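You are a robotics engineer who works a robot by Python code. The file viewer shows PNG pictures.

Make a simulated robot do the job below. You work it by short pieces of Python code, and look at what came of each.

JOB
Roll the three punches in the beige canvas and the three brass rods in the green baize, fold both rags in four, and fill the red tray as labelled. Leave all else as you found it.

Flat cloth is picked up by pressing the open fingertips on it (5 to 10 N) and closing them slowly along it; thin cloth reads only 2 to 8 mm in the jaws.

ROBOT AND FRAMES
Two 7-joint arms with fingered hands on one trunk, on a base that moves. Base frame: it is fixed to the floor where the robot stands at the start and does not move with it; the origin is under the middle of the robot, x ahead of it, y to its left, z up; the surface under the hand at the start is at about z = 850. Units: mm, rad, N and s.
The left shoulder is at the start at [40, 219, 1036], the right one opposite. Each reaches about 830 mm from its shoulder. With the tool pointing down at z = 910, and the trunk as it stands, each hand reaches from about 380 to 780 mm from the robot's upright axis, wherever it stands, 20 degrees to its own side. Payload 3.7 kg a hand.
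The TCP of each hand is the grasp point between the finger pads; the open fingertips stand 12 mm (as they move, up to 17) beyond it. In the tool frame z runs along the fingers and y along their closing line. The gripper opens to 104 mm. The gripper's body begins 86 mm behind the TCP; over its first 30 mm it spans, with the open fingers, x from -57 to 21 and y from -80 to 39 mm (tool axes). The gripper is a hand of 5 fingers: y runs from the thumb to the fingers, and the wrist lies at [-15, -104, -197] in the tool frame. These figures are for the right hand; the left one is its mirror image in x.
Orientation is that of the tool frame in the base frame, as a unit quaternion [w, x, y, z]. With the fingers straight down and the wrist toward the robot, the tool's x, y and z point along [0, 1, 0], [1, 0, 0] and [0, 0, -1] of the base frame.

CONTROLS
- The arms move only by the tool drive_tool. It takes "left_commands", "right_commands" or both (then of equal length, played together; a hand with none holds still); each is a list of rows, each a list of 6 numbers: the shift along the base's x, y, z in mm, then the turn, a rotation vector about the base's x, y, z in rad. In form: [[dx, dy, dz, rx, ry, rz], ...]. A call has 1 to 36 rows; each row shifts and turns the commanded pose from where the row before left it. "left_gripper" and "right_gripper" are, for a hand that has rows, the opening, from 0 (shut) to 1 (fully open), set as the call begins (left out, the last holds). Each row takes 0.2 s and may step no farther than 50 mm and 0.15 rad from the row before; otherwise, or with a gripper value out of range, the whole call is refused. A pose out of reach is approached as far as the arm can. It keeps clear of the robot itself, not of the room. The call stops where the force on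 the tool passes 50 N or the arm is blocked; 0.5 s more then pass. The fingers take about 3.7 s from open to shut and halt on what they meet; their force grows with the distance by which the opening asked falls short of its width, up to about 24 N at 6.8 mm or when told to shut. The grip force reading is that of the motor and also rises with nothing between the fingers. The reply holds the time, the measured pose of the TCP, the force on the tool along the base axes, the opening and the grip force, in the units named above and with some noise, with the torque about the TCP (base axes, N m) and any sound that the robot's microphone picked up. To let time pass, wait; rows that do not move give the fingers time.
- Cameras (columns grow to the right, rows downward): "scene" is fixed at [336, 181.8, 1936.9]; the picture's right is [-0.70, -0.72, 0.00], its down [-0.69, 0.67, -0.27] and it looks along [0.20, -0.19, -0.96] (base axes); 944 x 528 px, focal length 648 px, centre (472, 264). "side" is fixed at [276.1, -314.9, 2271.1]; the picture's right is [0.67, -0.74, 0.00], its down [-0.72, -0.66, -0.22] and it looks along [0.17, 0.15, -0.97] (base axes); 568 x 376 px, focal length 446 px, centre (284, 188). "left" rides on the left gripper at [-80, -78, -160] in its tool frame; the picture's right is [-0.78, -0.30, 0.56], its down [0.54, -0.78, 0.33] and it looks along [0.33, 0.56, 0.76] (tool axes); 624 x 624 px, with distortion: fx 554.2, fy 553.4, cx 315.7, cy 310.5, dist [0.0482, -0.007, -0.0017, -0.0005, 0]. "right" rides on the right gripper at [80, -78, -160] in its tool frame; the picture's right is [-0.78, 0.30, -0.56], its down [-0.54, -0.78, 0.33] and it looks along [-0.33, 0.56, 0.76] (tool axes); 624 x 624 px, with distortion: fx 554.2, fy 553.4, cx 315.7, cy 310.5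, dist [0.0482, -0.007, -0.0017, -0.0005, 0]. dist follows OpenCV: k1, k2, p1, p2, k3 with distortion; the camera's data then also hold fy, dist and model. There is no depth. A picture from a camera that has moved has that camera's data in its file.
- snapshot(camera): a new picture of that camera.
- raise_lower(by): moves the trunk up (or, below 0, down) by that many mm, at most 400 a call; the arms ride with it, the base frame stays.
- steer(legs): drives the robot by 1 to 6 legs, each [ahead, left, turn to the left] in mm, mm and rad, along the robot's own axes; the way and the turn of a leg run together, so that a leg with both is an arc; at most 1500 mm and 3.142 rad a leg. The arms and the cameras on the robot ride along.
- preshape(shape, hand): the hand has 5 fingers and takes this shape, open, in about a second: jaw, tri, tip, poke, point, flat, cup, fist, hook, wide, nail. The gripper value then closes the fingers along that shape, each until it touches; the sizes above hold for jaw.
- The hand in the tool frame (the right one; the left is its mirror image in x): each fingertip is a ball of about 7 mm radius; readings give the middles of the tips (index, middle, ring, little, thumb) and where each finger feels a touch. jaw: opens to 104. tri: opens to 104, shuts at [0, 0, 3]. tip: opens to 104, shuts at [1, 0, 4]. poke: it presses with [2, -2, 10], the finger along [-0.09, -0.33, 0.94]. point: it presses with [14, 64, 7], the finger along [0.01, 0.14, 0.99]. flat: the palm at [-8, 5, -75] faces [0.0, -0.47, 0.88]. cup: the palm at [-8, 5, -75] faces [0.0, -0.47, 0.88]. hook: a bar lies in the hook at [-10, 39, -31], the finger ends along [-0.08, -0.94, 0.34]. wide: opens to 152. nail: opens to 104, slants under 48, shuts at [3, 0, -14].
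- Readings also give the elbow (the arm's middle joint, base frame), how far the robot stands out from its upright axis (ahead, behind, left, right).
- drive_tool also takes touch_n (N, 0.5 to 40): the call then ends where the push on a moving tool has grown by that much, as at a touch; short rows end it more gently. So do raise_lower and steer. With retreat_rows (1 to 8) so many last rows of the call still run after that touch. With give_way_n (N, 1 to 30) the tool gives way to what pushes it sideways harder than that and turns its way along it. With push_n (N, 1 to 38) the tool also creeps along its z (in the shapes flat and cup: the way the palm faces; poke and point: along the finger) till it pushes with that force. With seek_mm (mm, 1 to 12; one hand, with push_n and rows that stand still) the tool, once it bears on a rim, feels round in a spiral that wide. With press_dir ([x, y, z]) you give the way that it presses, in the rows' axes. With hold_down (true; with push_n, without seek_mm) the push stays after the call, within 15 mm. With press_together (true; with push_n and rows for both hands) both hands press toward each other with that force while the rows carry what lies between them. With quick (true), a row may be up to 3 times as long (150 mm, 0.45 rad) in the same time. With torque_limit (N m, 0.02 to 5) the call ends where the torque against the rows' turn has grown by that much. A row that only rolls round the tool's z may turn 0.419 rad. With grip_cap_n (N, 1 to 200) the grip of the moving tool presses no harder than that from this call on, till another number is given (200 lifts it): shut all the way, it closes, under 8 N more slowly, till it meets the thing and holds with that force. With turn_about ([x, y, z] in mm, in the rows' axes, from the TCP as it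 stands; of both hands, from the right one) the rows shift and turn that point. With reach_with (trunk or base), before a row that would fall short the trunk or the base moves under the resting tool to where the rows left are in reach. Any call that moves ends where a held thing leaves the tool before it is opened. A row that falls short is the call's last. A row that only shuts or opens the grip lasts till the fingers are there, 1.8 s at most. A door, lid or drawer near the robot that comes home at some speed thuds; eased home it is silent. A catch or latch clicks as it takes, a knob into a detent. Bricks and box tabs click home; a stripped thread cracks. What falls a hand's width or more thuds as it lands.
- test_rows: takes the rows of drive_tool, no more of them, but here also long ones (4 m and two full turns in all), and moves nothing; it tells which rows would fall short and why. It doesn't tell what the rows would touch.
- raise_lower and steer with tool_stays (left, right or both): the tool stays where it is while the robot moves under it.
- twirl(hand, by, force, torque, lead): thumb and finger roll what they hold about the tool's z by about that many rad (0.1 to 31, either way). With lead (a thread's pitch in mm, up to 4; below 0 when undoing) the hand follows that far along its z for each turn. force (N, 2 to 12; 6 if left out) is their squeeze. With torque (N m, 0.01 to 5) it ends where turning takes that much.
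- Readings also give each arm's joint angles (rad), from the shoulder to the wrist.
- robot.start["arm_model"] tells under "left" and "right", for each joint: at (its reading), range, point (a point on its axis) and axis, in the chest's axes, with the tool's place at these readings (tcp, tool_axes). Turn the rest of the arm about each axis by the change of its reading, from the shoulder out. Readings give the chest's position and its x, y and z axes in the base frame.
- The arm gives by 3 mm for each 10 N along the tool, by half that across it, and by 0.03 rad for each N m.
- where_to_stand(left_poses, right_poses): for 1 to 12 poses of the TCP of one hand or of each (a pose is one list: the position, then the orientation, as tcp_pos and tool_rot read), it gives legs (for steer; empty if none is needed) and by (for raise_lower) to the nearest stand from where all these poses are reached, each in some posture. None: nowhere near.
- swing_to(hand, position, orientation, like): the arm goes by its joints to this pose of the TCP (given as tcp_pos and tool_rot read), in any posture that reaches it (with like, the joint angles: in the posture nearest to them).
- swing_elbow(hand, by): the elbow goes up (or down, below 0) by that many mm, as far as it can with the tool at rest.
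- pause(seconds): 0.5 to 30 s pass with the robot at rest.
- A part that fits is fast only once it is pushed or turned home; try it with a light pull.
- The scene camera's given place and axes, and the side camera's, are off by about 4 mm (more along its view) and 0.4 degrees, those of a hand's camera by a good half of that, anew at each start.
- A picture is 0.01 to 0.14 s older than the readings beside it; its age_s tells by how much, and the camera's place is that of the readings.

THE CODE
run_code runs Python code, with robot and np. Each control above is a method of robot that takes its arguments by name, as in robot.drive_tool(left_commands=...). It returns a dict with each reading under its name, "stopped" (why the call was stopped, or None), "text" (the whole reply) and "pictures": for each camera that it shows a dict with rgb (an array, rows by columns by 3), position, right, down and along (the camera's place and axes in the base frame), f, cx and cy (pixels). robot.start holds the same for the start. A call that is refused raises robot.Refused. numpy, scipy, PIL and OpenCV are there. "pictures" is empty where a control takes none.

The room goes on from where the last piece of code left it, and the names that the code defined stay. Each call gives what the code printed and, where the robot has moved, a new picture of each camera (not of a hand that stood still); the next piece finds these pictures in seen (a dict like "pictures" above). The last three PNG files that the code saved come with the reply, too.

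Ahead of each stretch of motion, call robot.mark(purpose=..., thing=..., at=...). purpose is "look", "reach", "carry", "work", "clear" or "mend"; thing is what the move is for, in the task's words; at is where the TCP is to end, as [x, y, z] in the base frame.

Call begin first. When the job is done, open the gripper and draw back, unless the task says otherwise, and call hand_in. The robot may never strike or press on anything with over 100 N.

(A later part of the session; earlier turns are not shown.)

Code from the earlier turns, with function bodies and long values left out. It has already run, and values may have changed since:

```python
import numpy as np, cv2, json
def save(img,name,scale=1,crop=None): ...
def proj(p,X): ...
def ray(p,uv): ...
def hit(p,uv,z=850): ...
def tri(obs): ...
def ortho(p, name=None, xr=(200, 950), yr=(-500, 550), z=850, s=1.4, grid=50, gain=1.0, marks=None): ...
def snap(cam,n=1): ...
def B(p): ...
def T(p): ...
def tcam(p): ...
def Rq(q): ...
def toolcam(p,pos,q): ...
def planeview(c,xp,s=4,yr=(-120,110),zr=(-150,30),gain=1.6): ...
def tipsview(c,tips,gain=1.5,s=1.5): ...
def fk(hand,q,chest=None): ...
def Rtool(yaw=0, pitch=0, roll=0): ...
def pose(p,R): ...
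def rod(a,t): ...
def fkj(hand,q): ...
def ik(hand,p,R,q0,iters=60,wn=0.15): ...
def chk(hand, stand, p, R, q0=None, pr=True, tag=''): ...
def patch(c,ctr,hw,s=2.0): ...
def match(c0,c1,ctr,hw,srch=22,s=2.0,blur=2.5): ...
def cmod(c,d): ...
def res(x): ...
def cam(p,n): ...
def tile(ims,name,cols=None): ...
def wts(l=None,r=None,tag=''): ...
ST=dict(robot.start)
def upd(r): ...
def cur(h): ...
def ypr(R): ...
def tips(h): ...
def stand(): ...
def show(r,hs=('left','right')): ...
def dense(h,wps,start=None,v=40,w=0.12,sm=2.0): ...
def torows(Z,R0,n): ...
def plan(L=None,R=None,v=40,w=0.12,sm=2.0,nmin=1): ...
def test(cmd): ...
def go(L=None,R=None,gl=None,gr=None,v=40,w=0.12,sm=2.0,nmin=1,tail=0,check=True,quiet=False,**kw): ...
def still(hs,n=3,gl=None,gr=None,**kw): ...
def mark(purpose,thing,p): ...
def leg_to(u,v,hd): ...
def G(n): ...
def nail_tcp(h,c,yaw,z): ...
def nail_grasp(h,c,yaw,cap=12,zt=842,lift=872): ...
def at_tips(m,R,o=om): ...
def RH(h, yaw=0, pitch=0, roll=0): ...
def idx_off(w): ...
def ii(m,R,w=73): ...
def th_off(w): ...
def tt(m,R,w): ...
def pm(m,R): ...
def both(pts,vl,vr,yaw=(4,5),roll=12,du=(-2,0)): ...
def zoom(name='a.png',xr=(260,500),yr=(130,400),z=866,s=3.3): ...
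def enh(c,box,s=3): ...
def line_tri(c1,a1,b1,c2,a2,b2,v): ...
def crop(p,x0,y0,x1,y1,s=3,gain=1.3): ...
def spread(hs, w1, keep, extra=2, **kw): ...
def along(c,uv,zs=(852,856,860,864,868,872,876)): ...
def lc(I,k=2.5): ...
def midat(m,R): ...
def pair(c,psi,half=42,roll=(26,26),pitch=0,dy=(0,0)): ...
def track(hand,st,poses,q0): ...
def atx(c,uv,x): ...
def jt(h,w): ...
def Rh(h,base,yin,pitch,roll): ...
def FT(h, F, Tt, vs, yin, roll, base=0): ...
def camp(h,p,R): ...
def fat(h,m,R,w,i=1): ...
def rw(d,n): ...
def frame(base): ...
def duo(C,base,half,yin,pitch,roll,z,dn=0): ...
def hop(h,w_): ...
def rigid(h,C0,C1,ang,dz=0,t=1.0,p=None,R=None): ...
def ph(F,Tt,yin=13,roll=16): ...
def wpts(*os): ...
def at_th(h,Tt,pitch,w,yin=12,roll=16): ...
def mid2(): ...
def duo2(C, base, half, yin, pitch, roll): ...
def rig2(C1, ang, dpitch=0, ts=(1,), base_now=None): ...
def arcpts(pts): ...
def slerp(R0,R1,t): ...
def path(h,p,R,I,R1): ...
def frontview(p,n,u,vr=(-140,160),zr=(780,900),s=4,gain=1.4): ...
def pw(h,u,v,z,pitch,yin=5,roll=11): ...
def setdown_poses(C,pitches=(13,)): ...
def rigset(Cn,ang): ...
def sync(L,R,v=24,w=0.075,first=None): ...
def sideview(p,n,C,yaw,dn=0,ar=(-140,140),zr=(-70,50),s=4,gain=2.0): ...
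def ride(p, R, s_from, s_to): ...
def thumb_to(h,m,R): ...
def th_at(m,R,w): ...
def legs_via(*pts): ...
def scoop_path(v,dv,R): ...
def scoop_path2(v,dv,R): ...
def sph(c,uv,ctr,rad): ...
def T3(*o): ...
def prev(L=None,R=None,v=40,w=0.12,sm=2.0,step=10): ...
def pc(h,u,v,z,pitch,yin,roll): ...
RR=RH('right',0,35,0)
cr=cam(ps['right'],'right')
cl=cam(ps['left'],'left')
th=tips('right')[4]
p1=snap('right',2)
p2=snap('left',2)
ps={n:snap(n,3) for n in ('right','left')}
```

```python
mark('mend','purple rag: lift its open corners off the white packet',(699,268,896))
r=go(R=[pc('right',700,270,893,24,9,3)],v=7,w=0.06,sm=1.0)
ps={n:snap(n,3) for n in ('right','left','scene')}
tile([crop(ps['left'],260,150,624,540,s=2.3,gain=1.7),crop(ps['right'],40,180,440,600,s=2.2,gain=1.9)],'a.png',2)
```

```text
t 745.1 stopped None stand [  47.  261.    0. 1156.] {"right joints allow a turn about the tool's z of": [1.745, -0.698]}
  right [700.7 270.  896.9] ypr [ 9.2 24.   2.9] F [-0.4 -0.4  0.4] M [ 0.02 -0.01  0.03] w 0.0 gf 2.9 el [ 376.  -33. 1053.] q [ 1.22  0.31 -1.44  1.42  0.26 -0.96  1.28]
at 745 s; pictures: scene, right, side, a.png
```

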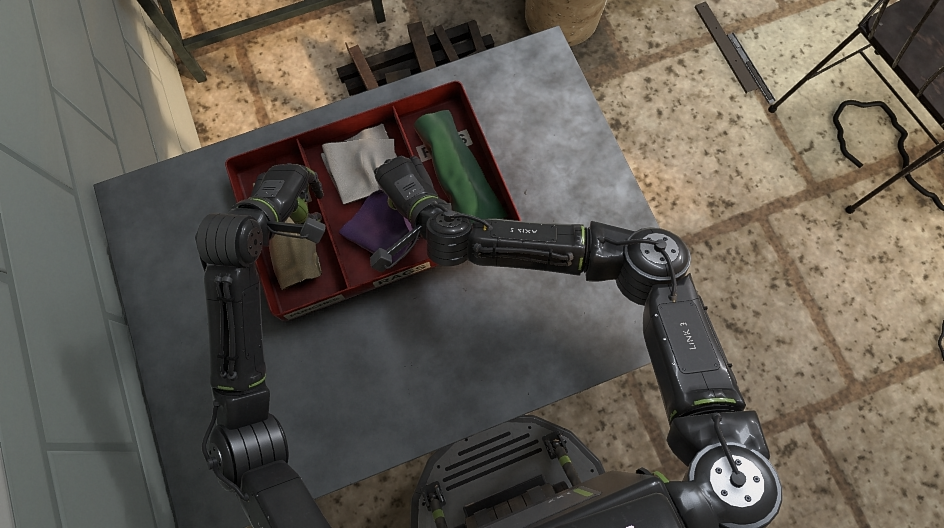

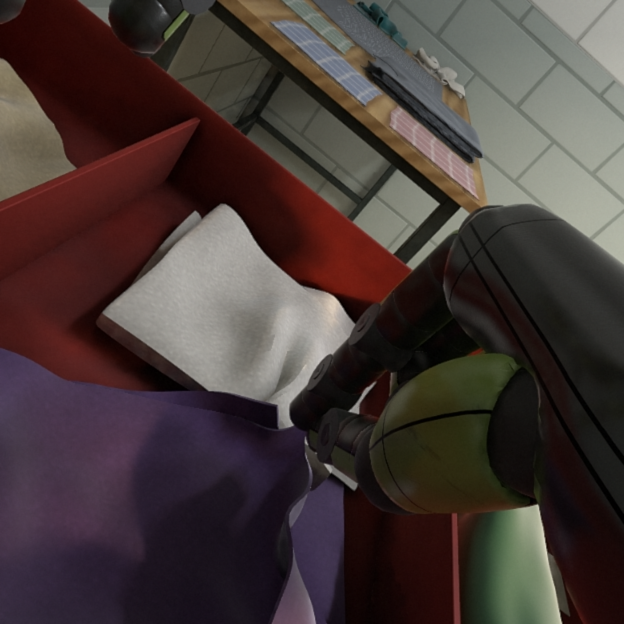

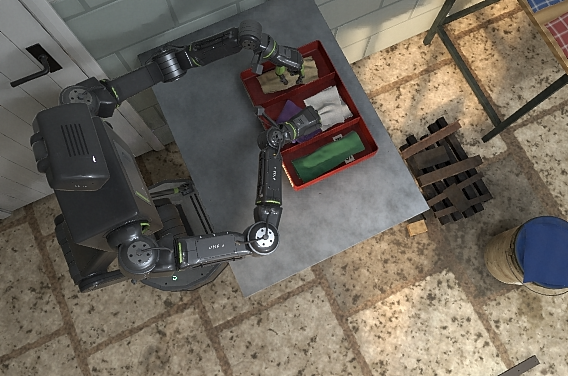

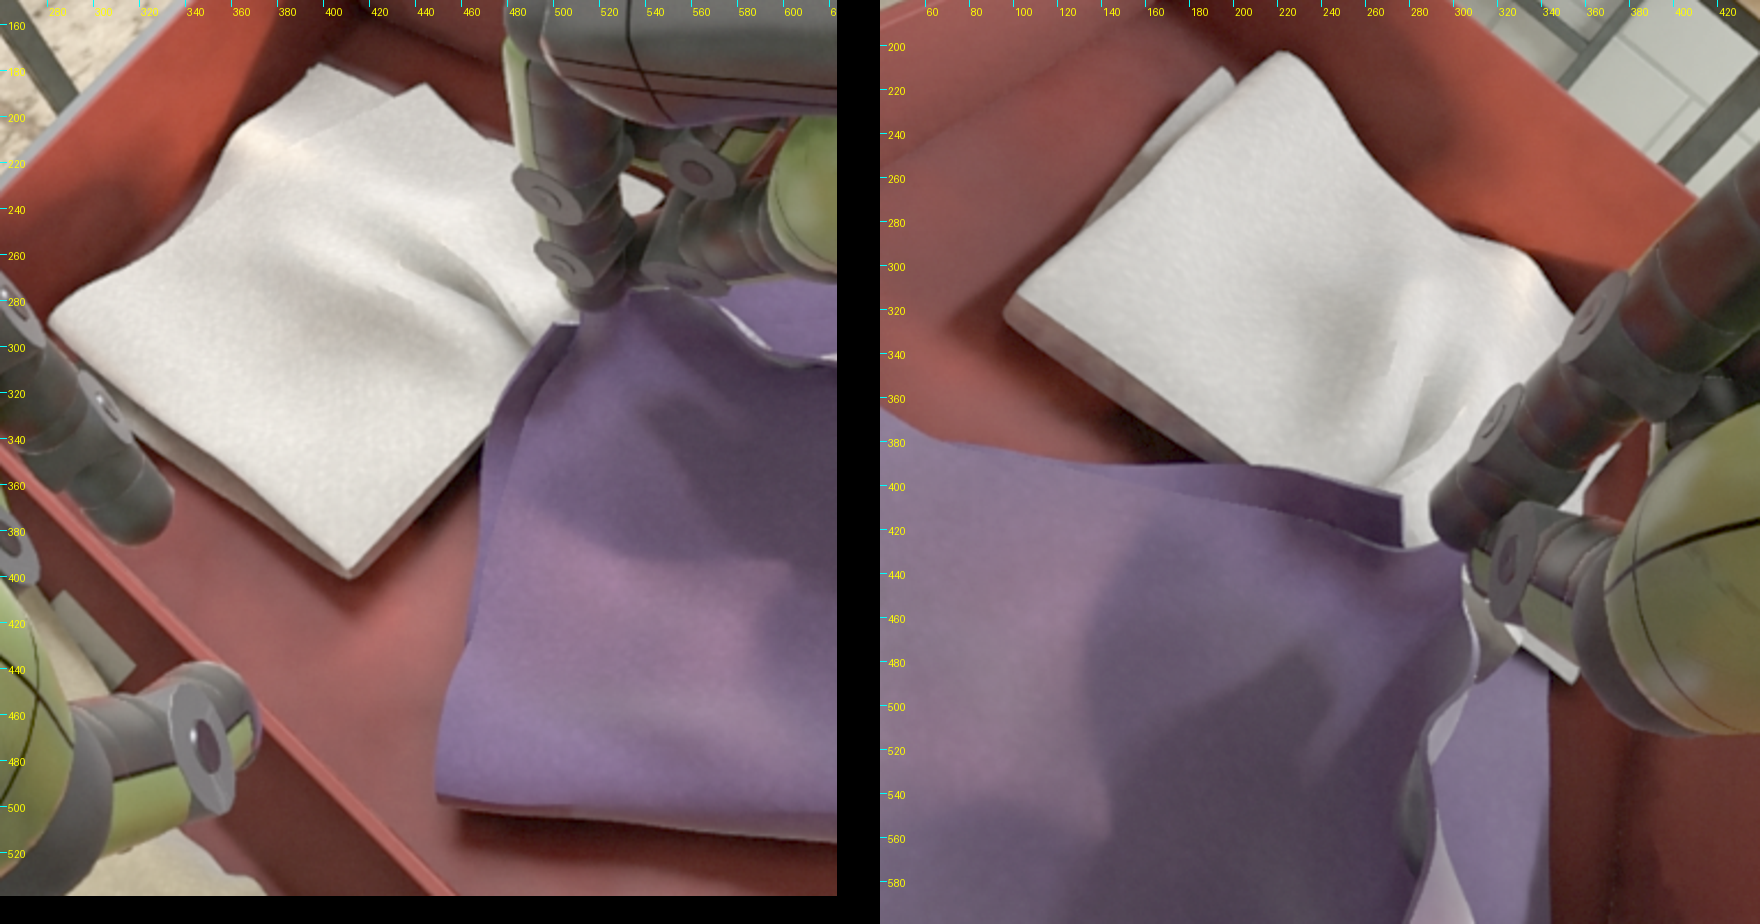

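```python
print(ST['right_fingertips']); print({k:v for k,v in ST.items() if 'touch' in k})
print(tips('right').round(1))
cr=cam(ps['right'],'right'); cl=cam(ps['left'],'left')
print('M',T3((cr,(276,405)),(cl,(499,289))))
tile([crop(ps['left'],460,230,600,340,s=6.5,gain=1.9),crop(ps['right'],240,370,380,520,s=6.5,gain=2.0)],'a.png',2)
```

```text
[[2.2, 2.2, 3.5], [-7.9, -3.5, -58.5], [-24.7, -5.6, -65.1], [-37.4, -5.9, -69.7], [-4.9, -2.0, 0.7]]
{'right_touch': [None, None, None, None, [-4.4, -28.0, 10.3]], 'left_touch': [None, None, None, None, [-3.3, -29.2, 12.3]]}
[[703.7 272.9 894.7]
 [676.  254.9 948.5]
 [674.6 237.4 952.9]
 [674.8 224.3 956.3]
 [700.1 265.  895.2]]
M (array([706., 279., 886.]), [array([-4.8, -0.9]), array([ 1.4, -3.2])])
at 745 s; pictures: a.png
```

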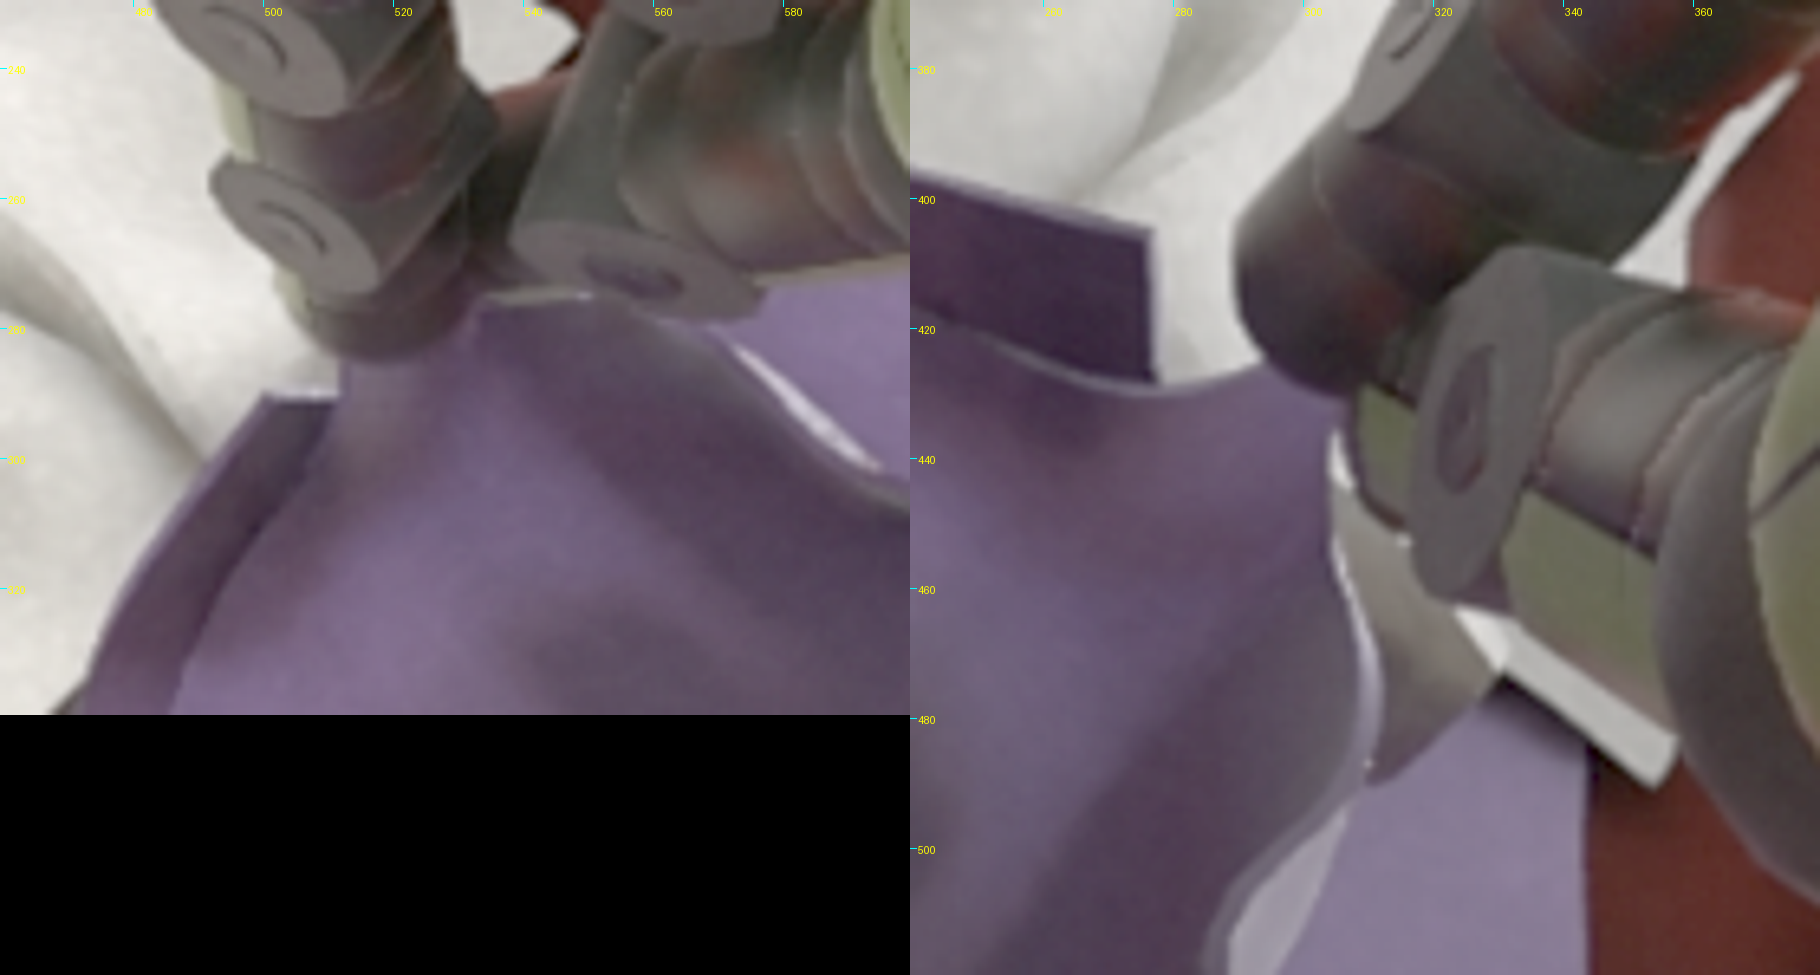

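```python
RL=RH('left',3,20,0)
Rw=[pc('right',699,268,906,22,12,4)+(-2,),pc('right',690,250,945,10,35,9)+(-4,),pc('right',688,245,950,5,48,10)+(-3,)]
Lw=[(cur('left')[0],cur('left')[1],-2),th_at((640,372,935),RH('left',14,12,6),26)+(-4,),th_at((626,360,900),RL,26)+(-4,)]
prev(Lw,Rw)
mark('mend','purple rag: reach for its folded corner',tuple(Lw[-1][0]))
r=go(L=Lw,R=Rw,gr=30/104,sm=1.5)
print(tips('left').round(1))
ps={n:snap(n,3) for n in ('right','left','scene','side')}
tile([crop(ps['left'],200,200,624,624,s=2.2,gain=1.7),crop(ps['right'],0,150,400,574,s=2.2,gain=1.7)],'a.png',2)
```

```text
left err 0.0 margin 0.7 elbows [(np.int64(353), np.int64(594), np.int64(1025)), (np.int64(349), np.int64(615), np.int64(1037)), (np.int64(331), np.int64(632), np.int64(1021)), (np.int64(323), np.int64(625), np.int64(1000)), (np.int64(322), np.int64(621), np.int64(996))]
right err 0.0 margin 0.68 elbows [(np.int64(377), np.int64(-32), np.int64(1042)), (np.int64(376), np.int64(-43), np.int64(1047)), (np.int64(382), np.int64(-60), np.int64(1086)), (np.int64(392), np.int64(-35), np.int64(1095)), (np.int64(395), np.int64(-25), np.int64(1096))]
cam dist [137, 134, 118, 94, 93, 108, 126, 136]
tcp dist [136, 135, 129, 121, 119, 122, 126, 129]
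t 748.0 stopped None stand [  47.  261.    0. 1156.] {"left joints allow a turn about the tool's z of": [3.491, -1.745], "right joints allow a turn about the tool's z of": [1.92, -0.524]}
  left [644.6 358.9 909.3] ypr [-3.1 20.   0.2] F [-0.2 -0.6 -1. ] M [ 0.04 -0.1   0.09] w 24.8 gf 0.1 el [290. 567. 929.] q [ 0.68  0.3  -0.67  1.78  0.07 -1.32  0.68]
  right [689.3 244.9 953.7] ypr [48.1  5.  10.2] F [-0.4 -0.3  0.2] M [ 0.01 -0.06 -0.02] w 28.3 gf 0.0 el [ 393.  -31. 1119.] q [ 1.43  0.3  -1.33  0.95  1.7  -0.97 -0.27]
[[662.2 356.8 911.7]
 [624.8 368.3 951.5]
 [620.7 385.  958.7]
 [617.5 396.8 964.7]
 [627.5 359.4 900. ]]
at 748 s; pictures: scene, right, left, side, a.png
```

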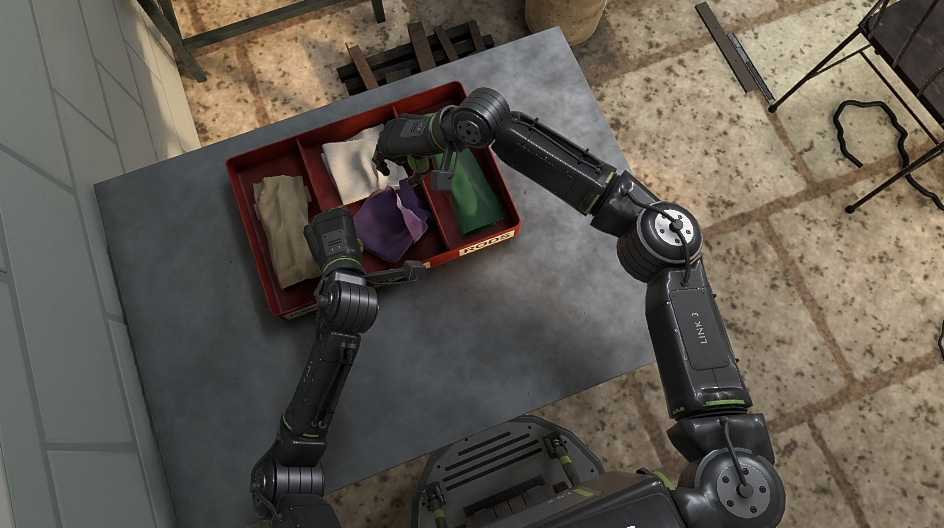

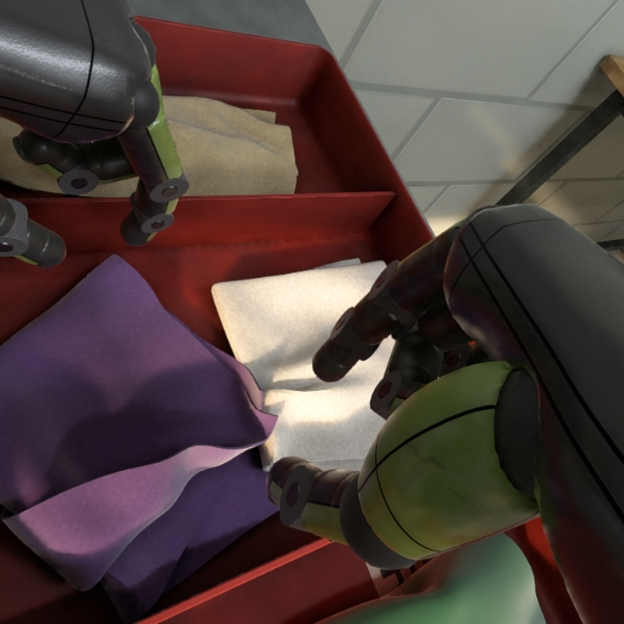

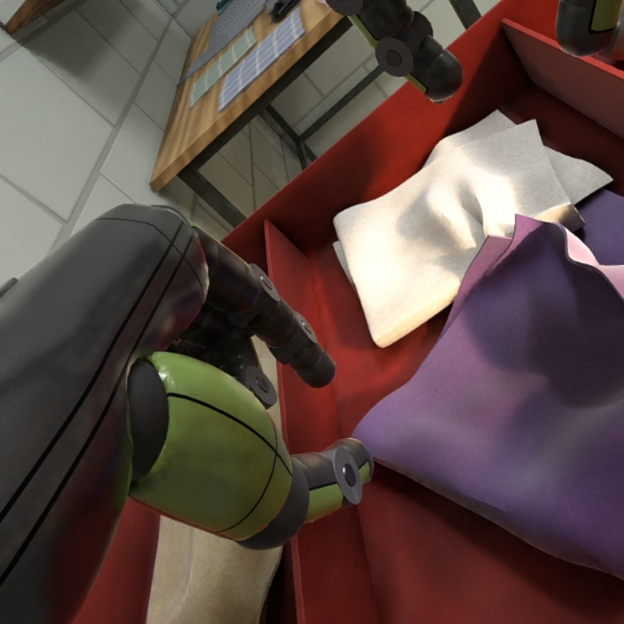

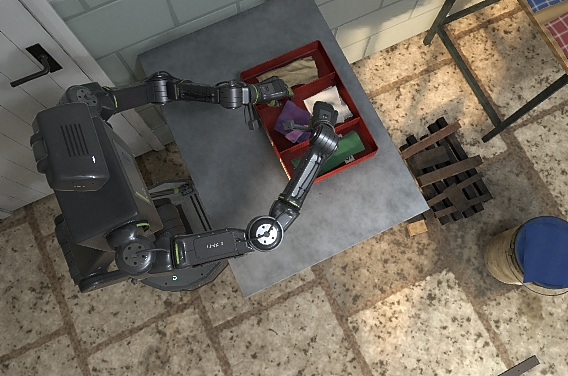

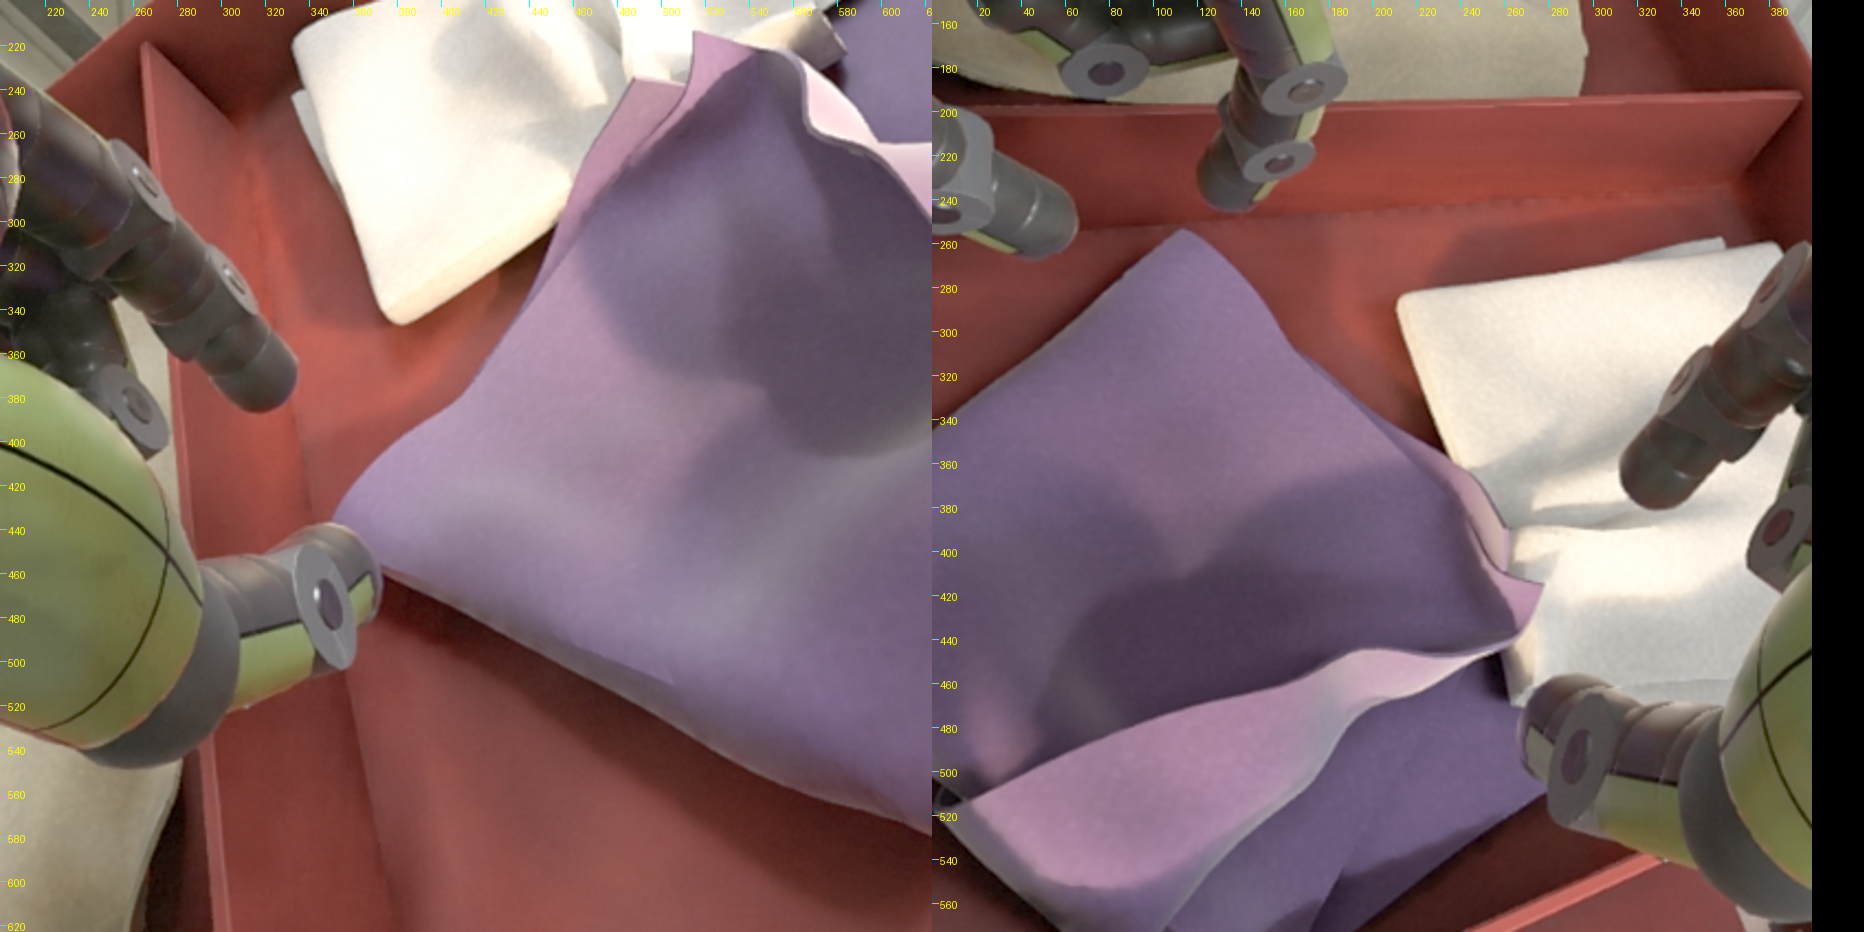

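```python
cl_old=cl; cr=cam(ps['right'],'right'); cl=cam(ps['left'],'left'); cc=cam(ps['scene'],'scene')
print('A',T3((cr,(277,415)),(cl,(515,214))))
print('M',T3((cr,(261,391)),(cl,(487,235))))
print('F',T3((cr,(113,254)),(cl_old,(447,495))))
print('dip',T3((cr,(160,303)),(cl,(412,380))))
print('white nl',T3((cr,(211,285)),(cl,(378,343))))
print('Lindex',T3((cr,(137,229)),(cl,(317,368))),'Lthumb',T3((cr,(48,250)),(cl,(351,460))))
tile([ortho(c,None,xr=(560,770),yr=(200,410),z=868,s=3.1,grid=20,gain=1.7) for c in (cc,cl,cr)],'a.png',3)
```

```text
A (array([722., 266., 873.]), [array([ 0.2, -1. ]), array([ 1.3, -0.1])])
M (array([718., 280., 875.]), [array([ 0.4, -2.2]), array([ 2.7, -0.2])])
F (array([669., 375., 863.]), [array([-4.3,  1.1]), array([-3.8, -3.4])])
dip (array([689., 345., 856.]), [array([-0.2,  2.2]), array([-2.7, -0. ])])
white nl (array([721., 353., 857.]), [array([ 0.1, -0.2]), array([0.3, 0. ])])
Lindex (array([672., 361., 905.]), [array([ 0. , -1.4]), array([ 1.7, -0.1])]) Lthumb (array([636., 362., 891.]), [array([ 0.1, -2.1]), array([ 2.7, -0.1])])
at 748 s; pictures: a.png
```

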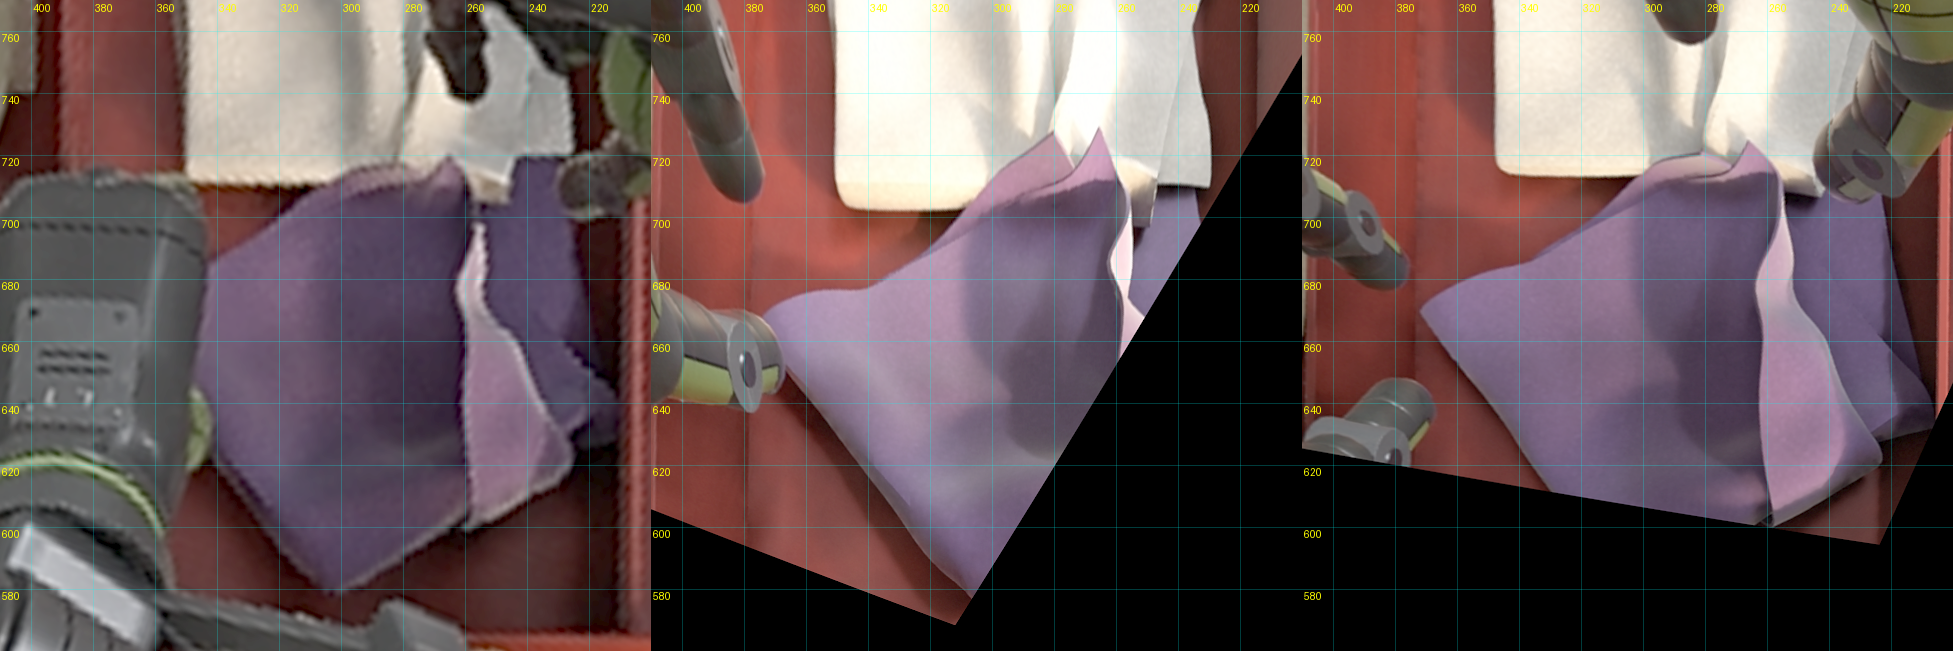

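```python
r=upd(robot.swing_elbow(hand='left',by=45)); show(r,['left'])
RL=RH('left',11,5,-3)
mark('mend','purple rag: pinch its folded corner',(651,354,864))
r=go(L=[(np.array([651,354.,885]),RL),(np.array([651,354.,872]),RL,10)],gl=30/104,v=16,w=0.1,sm=1.0,quiet=True)
r=go(L=[(np.array([651,354.,858]),RL)],v=4,sm=1.0,touch_n=2.5)
print(tips('left').round(1))
ps={n:snap(n,3) for n in ('right','left')}
tile([crop(ps['left'],200,260,560,624,s=2.4,gain=1.7),crop(ps['right'],0,170,260,430,s=3.3,gain=1.7)],'a.png',2)
```

```text
t 748.9 stopped None stand [  47.  261.    0. 1156.] {}
  left [644.5 359.1 909.5] ypr [-3.2 20.   0.2] F [ 0.  -0.3 -1.1] M [ 0.01 -0.09  0.05] w 24.8 gf 0.1 el [314. 612. 977.] q [ 0.87  0.47 -0.95  1.78  0.18 -1.29  0.94]
t 751.8 stopped stopped in row 4 (left hand): the force on the tool changed by as much as was asked; the commanded pose now lies on the row's line, as far along as the tool got stand [  47.  261.    0. 1156.] {'left_touch': [None, None, None, None, [-3.8, -26.3, 12.2]], "left joints allow a turn about the tool's z of": [1.745, -1.745], 'stopped in row 4 (left hand)': "the force on the tool changed by as much as was asked; the commanded pose now lies on the row's line, as far along as the tool got"}
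  left [651.5 354.1 867.9] ypr [-10.9   5.    2.9] F [-0.2  0.1  0.5] M [ 0.01 -0.02  0.  ] w 32.5 gf 0.1 el [335. 590. 993.] q [ 0.95  0.4  -0.96  1.54  0.47 -1.29  0.68]
[[673.5 348.9 865.8]
 [644.1 361.7 914.3]
 [644.2 378.  923.3]
 [644.2 389.4 930.6]
 [629.2 358.3 863.1]]
at 752 s; pictures: scene, left, side, a.png
```

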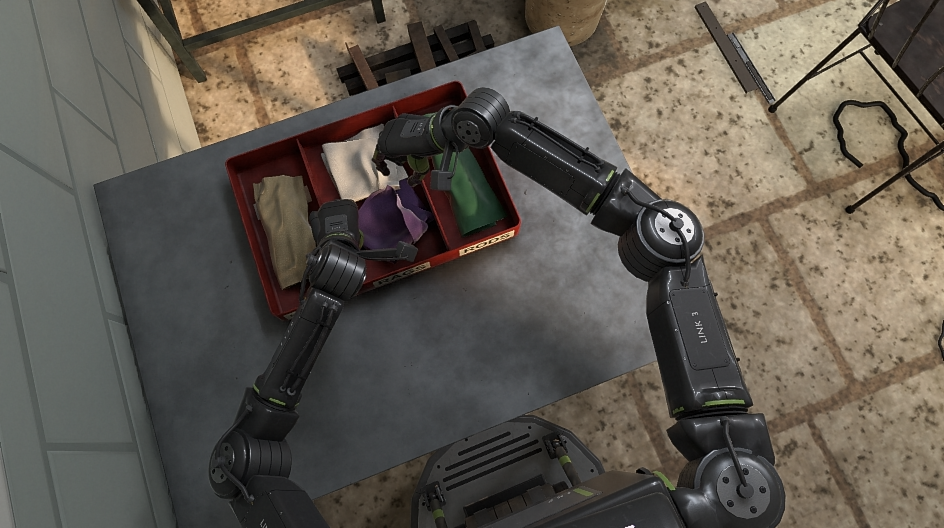

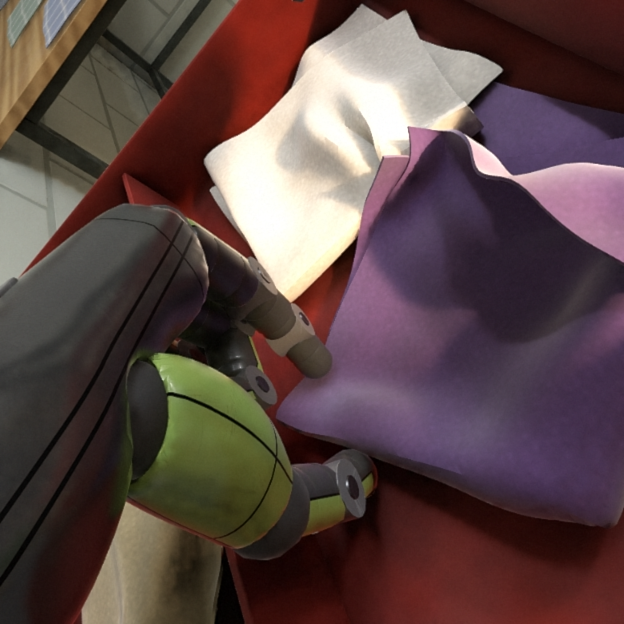

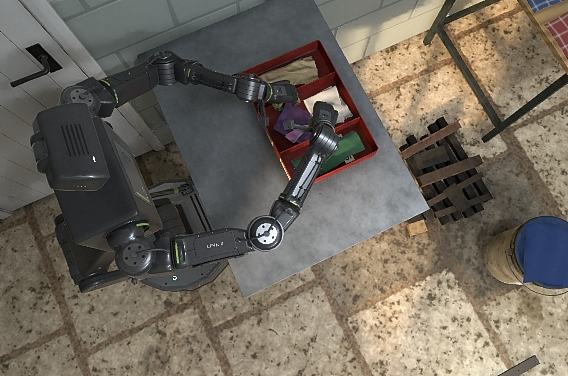

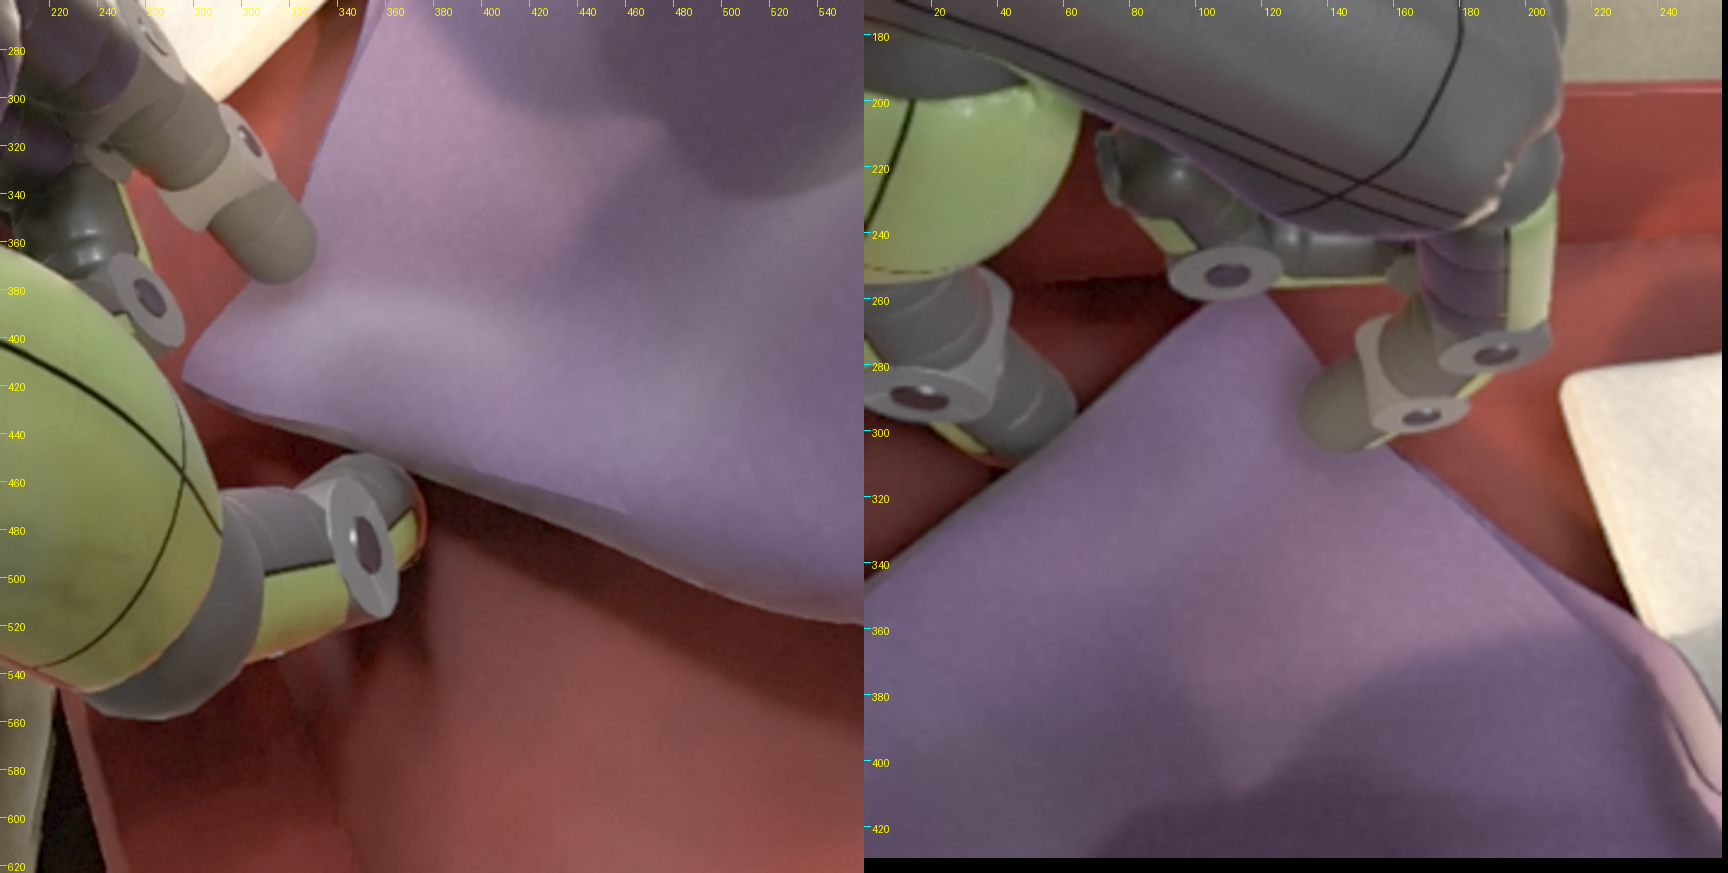

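```python
r=upd(robot.drive_tool(left_commands=rw((2,-3,0),6)+[[0.]*6]*3,left_gripper=0,push_n=2.5)); show(r,['left'])
print(ST['left_fingertips'],tips('left').round(1)[[0,4]])
ps={n:snap(n,3) for n in ('right','left')}
tile([crop(ps['left'],200,260,560,624,s=2.4,gain=1.7),crop(ps['right'],0,170,260,430,s=3.3,gain=1.7)],'a.png',2)
```

```text
t 755.9 stopped None stand [  47.  261.    0. 1156.] {'left_mean force': [-0.38, 0.7, 2.64], 'left_touch': [None, None, None, None, [-3.0, -12.7, 12.6]], 'right_mean force': [-0.67, -0.25, 0.12], "left joints allow a turn about the tool's z of": [1.745, -1.745]}
  left [653.2 351.3 867.7] ypr [-10.9   5.1   2.9] F [-0.5  0.3  2.6] M [ 0.01 -0.03  0.02] w 0.0 gf 11.5 el [336. 587. 993.] q [ 0.96  0.39 -0.97  1.52  0.47 -1.28  0.68]
[[-1.9, 5.4, 5.5], [7.8, -2.8, -58.2], [24.7, -5.0, -65.8], [37.5, -4.6, -71.5], [-0.4, -9.1, 4.7]] [[658.6 348.6 862.6]
 [644.6 352.8 862.2]]
at 756 s; pictures: scene, left, side, a.png
```

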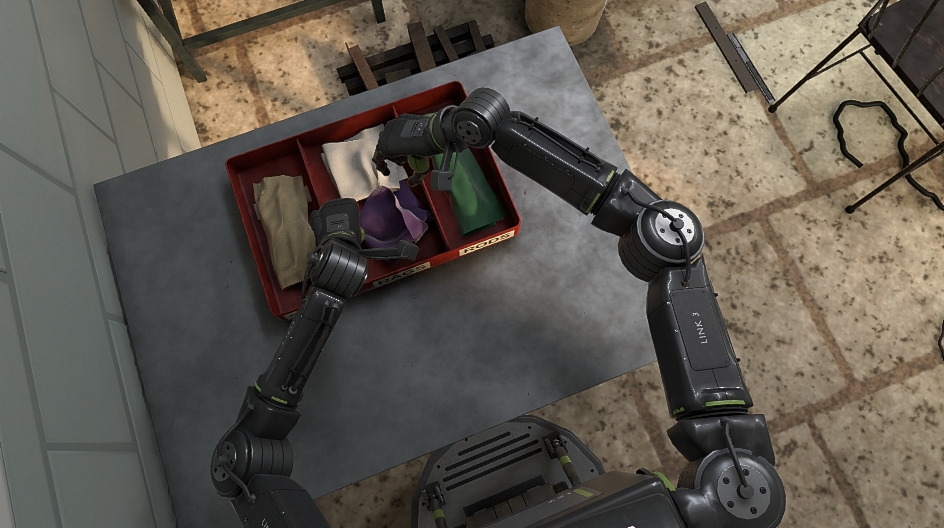

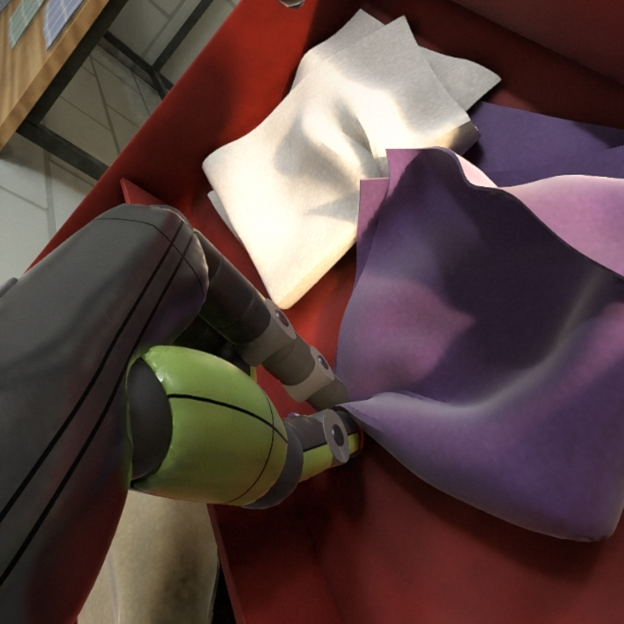

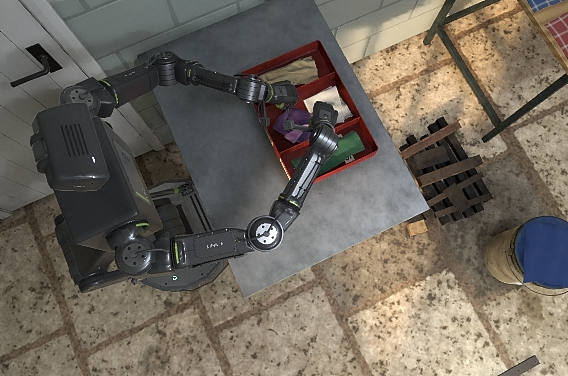

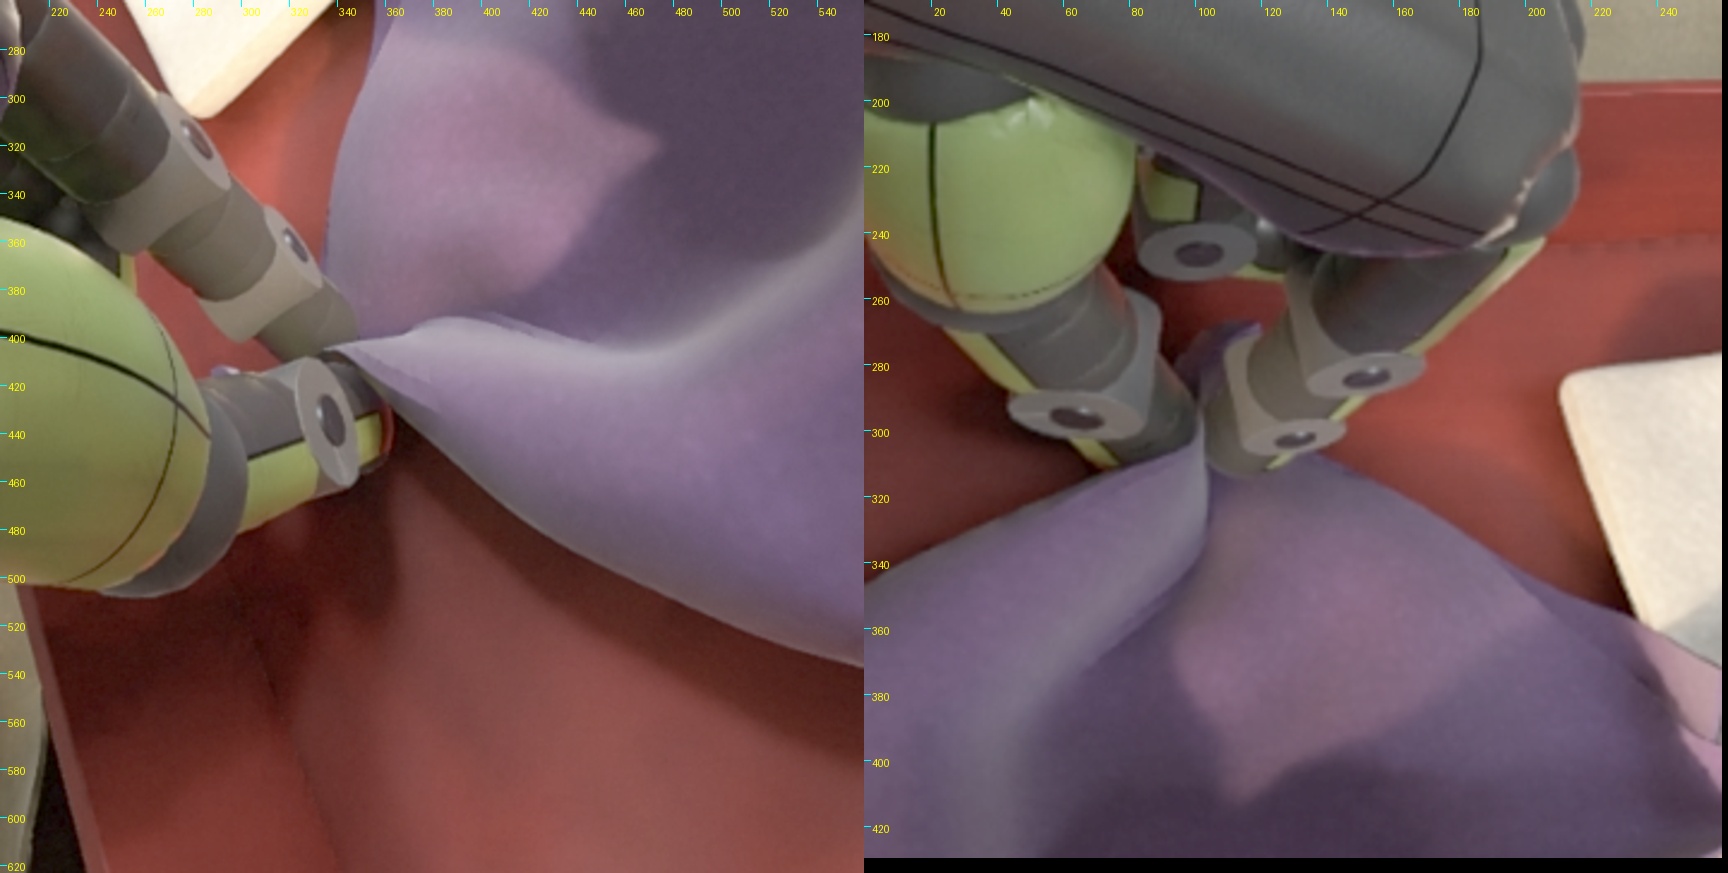

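```python
Lw=[pc('left',652,352,880,10,11,2)+(8,),pc('left',651,357,897,20,10,14)]
prev(Lw,None)
mark('mend','purple rag: raise its folded corner',(651,357,900))
r=go(L=Lw,v=10,w=0.08,sm=1.5)
print(ST['left_fingertips'])
ps={n:snap(n,3) for n in ('right','left','scene','side')}
tile([crop(ps['left'],280,150,624,560,s=2.3,gain=1.7),crop(ps['right'],0,200,380,610,s=2.3,gain=1.7)],'a.png',2)
```

```text
left err 0.0 margin 0.75 elbows [(np.int64(340), np.int64(591), np.int64(999)), (np.int64(339), np.int64(605), np.int64(1009)), (np.int64(325), np.int64(627), np.int64(1007)), (np.int64(302), np.int64(650), np.int64(996)), (np.int64(298), np.int64(653), np.int64(994))]
cam dist [131, 131, 132, 135, 143, 156, 168, 172]
tcp dist [141, 140, 138, 134, 132, 131, 130, 130]
t 757.7 stopped None stand [  47.  261.    0. 1156.] {"left joints allow a turn about the tool's z of": [2.443, -2.094]}
  left [651.6 357.8 899.2] ypr [-10.   20.  -14.3] F [-0.4 -0.5 -0.7] M [ 0.03 -0.12  0.1 ] w 0.0 gf 12.2 el [289. 637. 967.] q [ 0.77  0.55 -0.8   1.71  0.52 -0.92  0.74]
[[-0.7, 6.2, 4.6], [7.8, -2.8, -58.2], [24.2, -4.3, -66.1], [37.5, -4.6, -71.5], [-0.4, -9.1, 4.7]]
at 758 s; pictures: scene, left, side, a.png
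```

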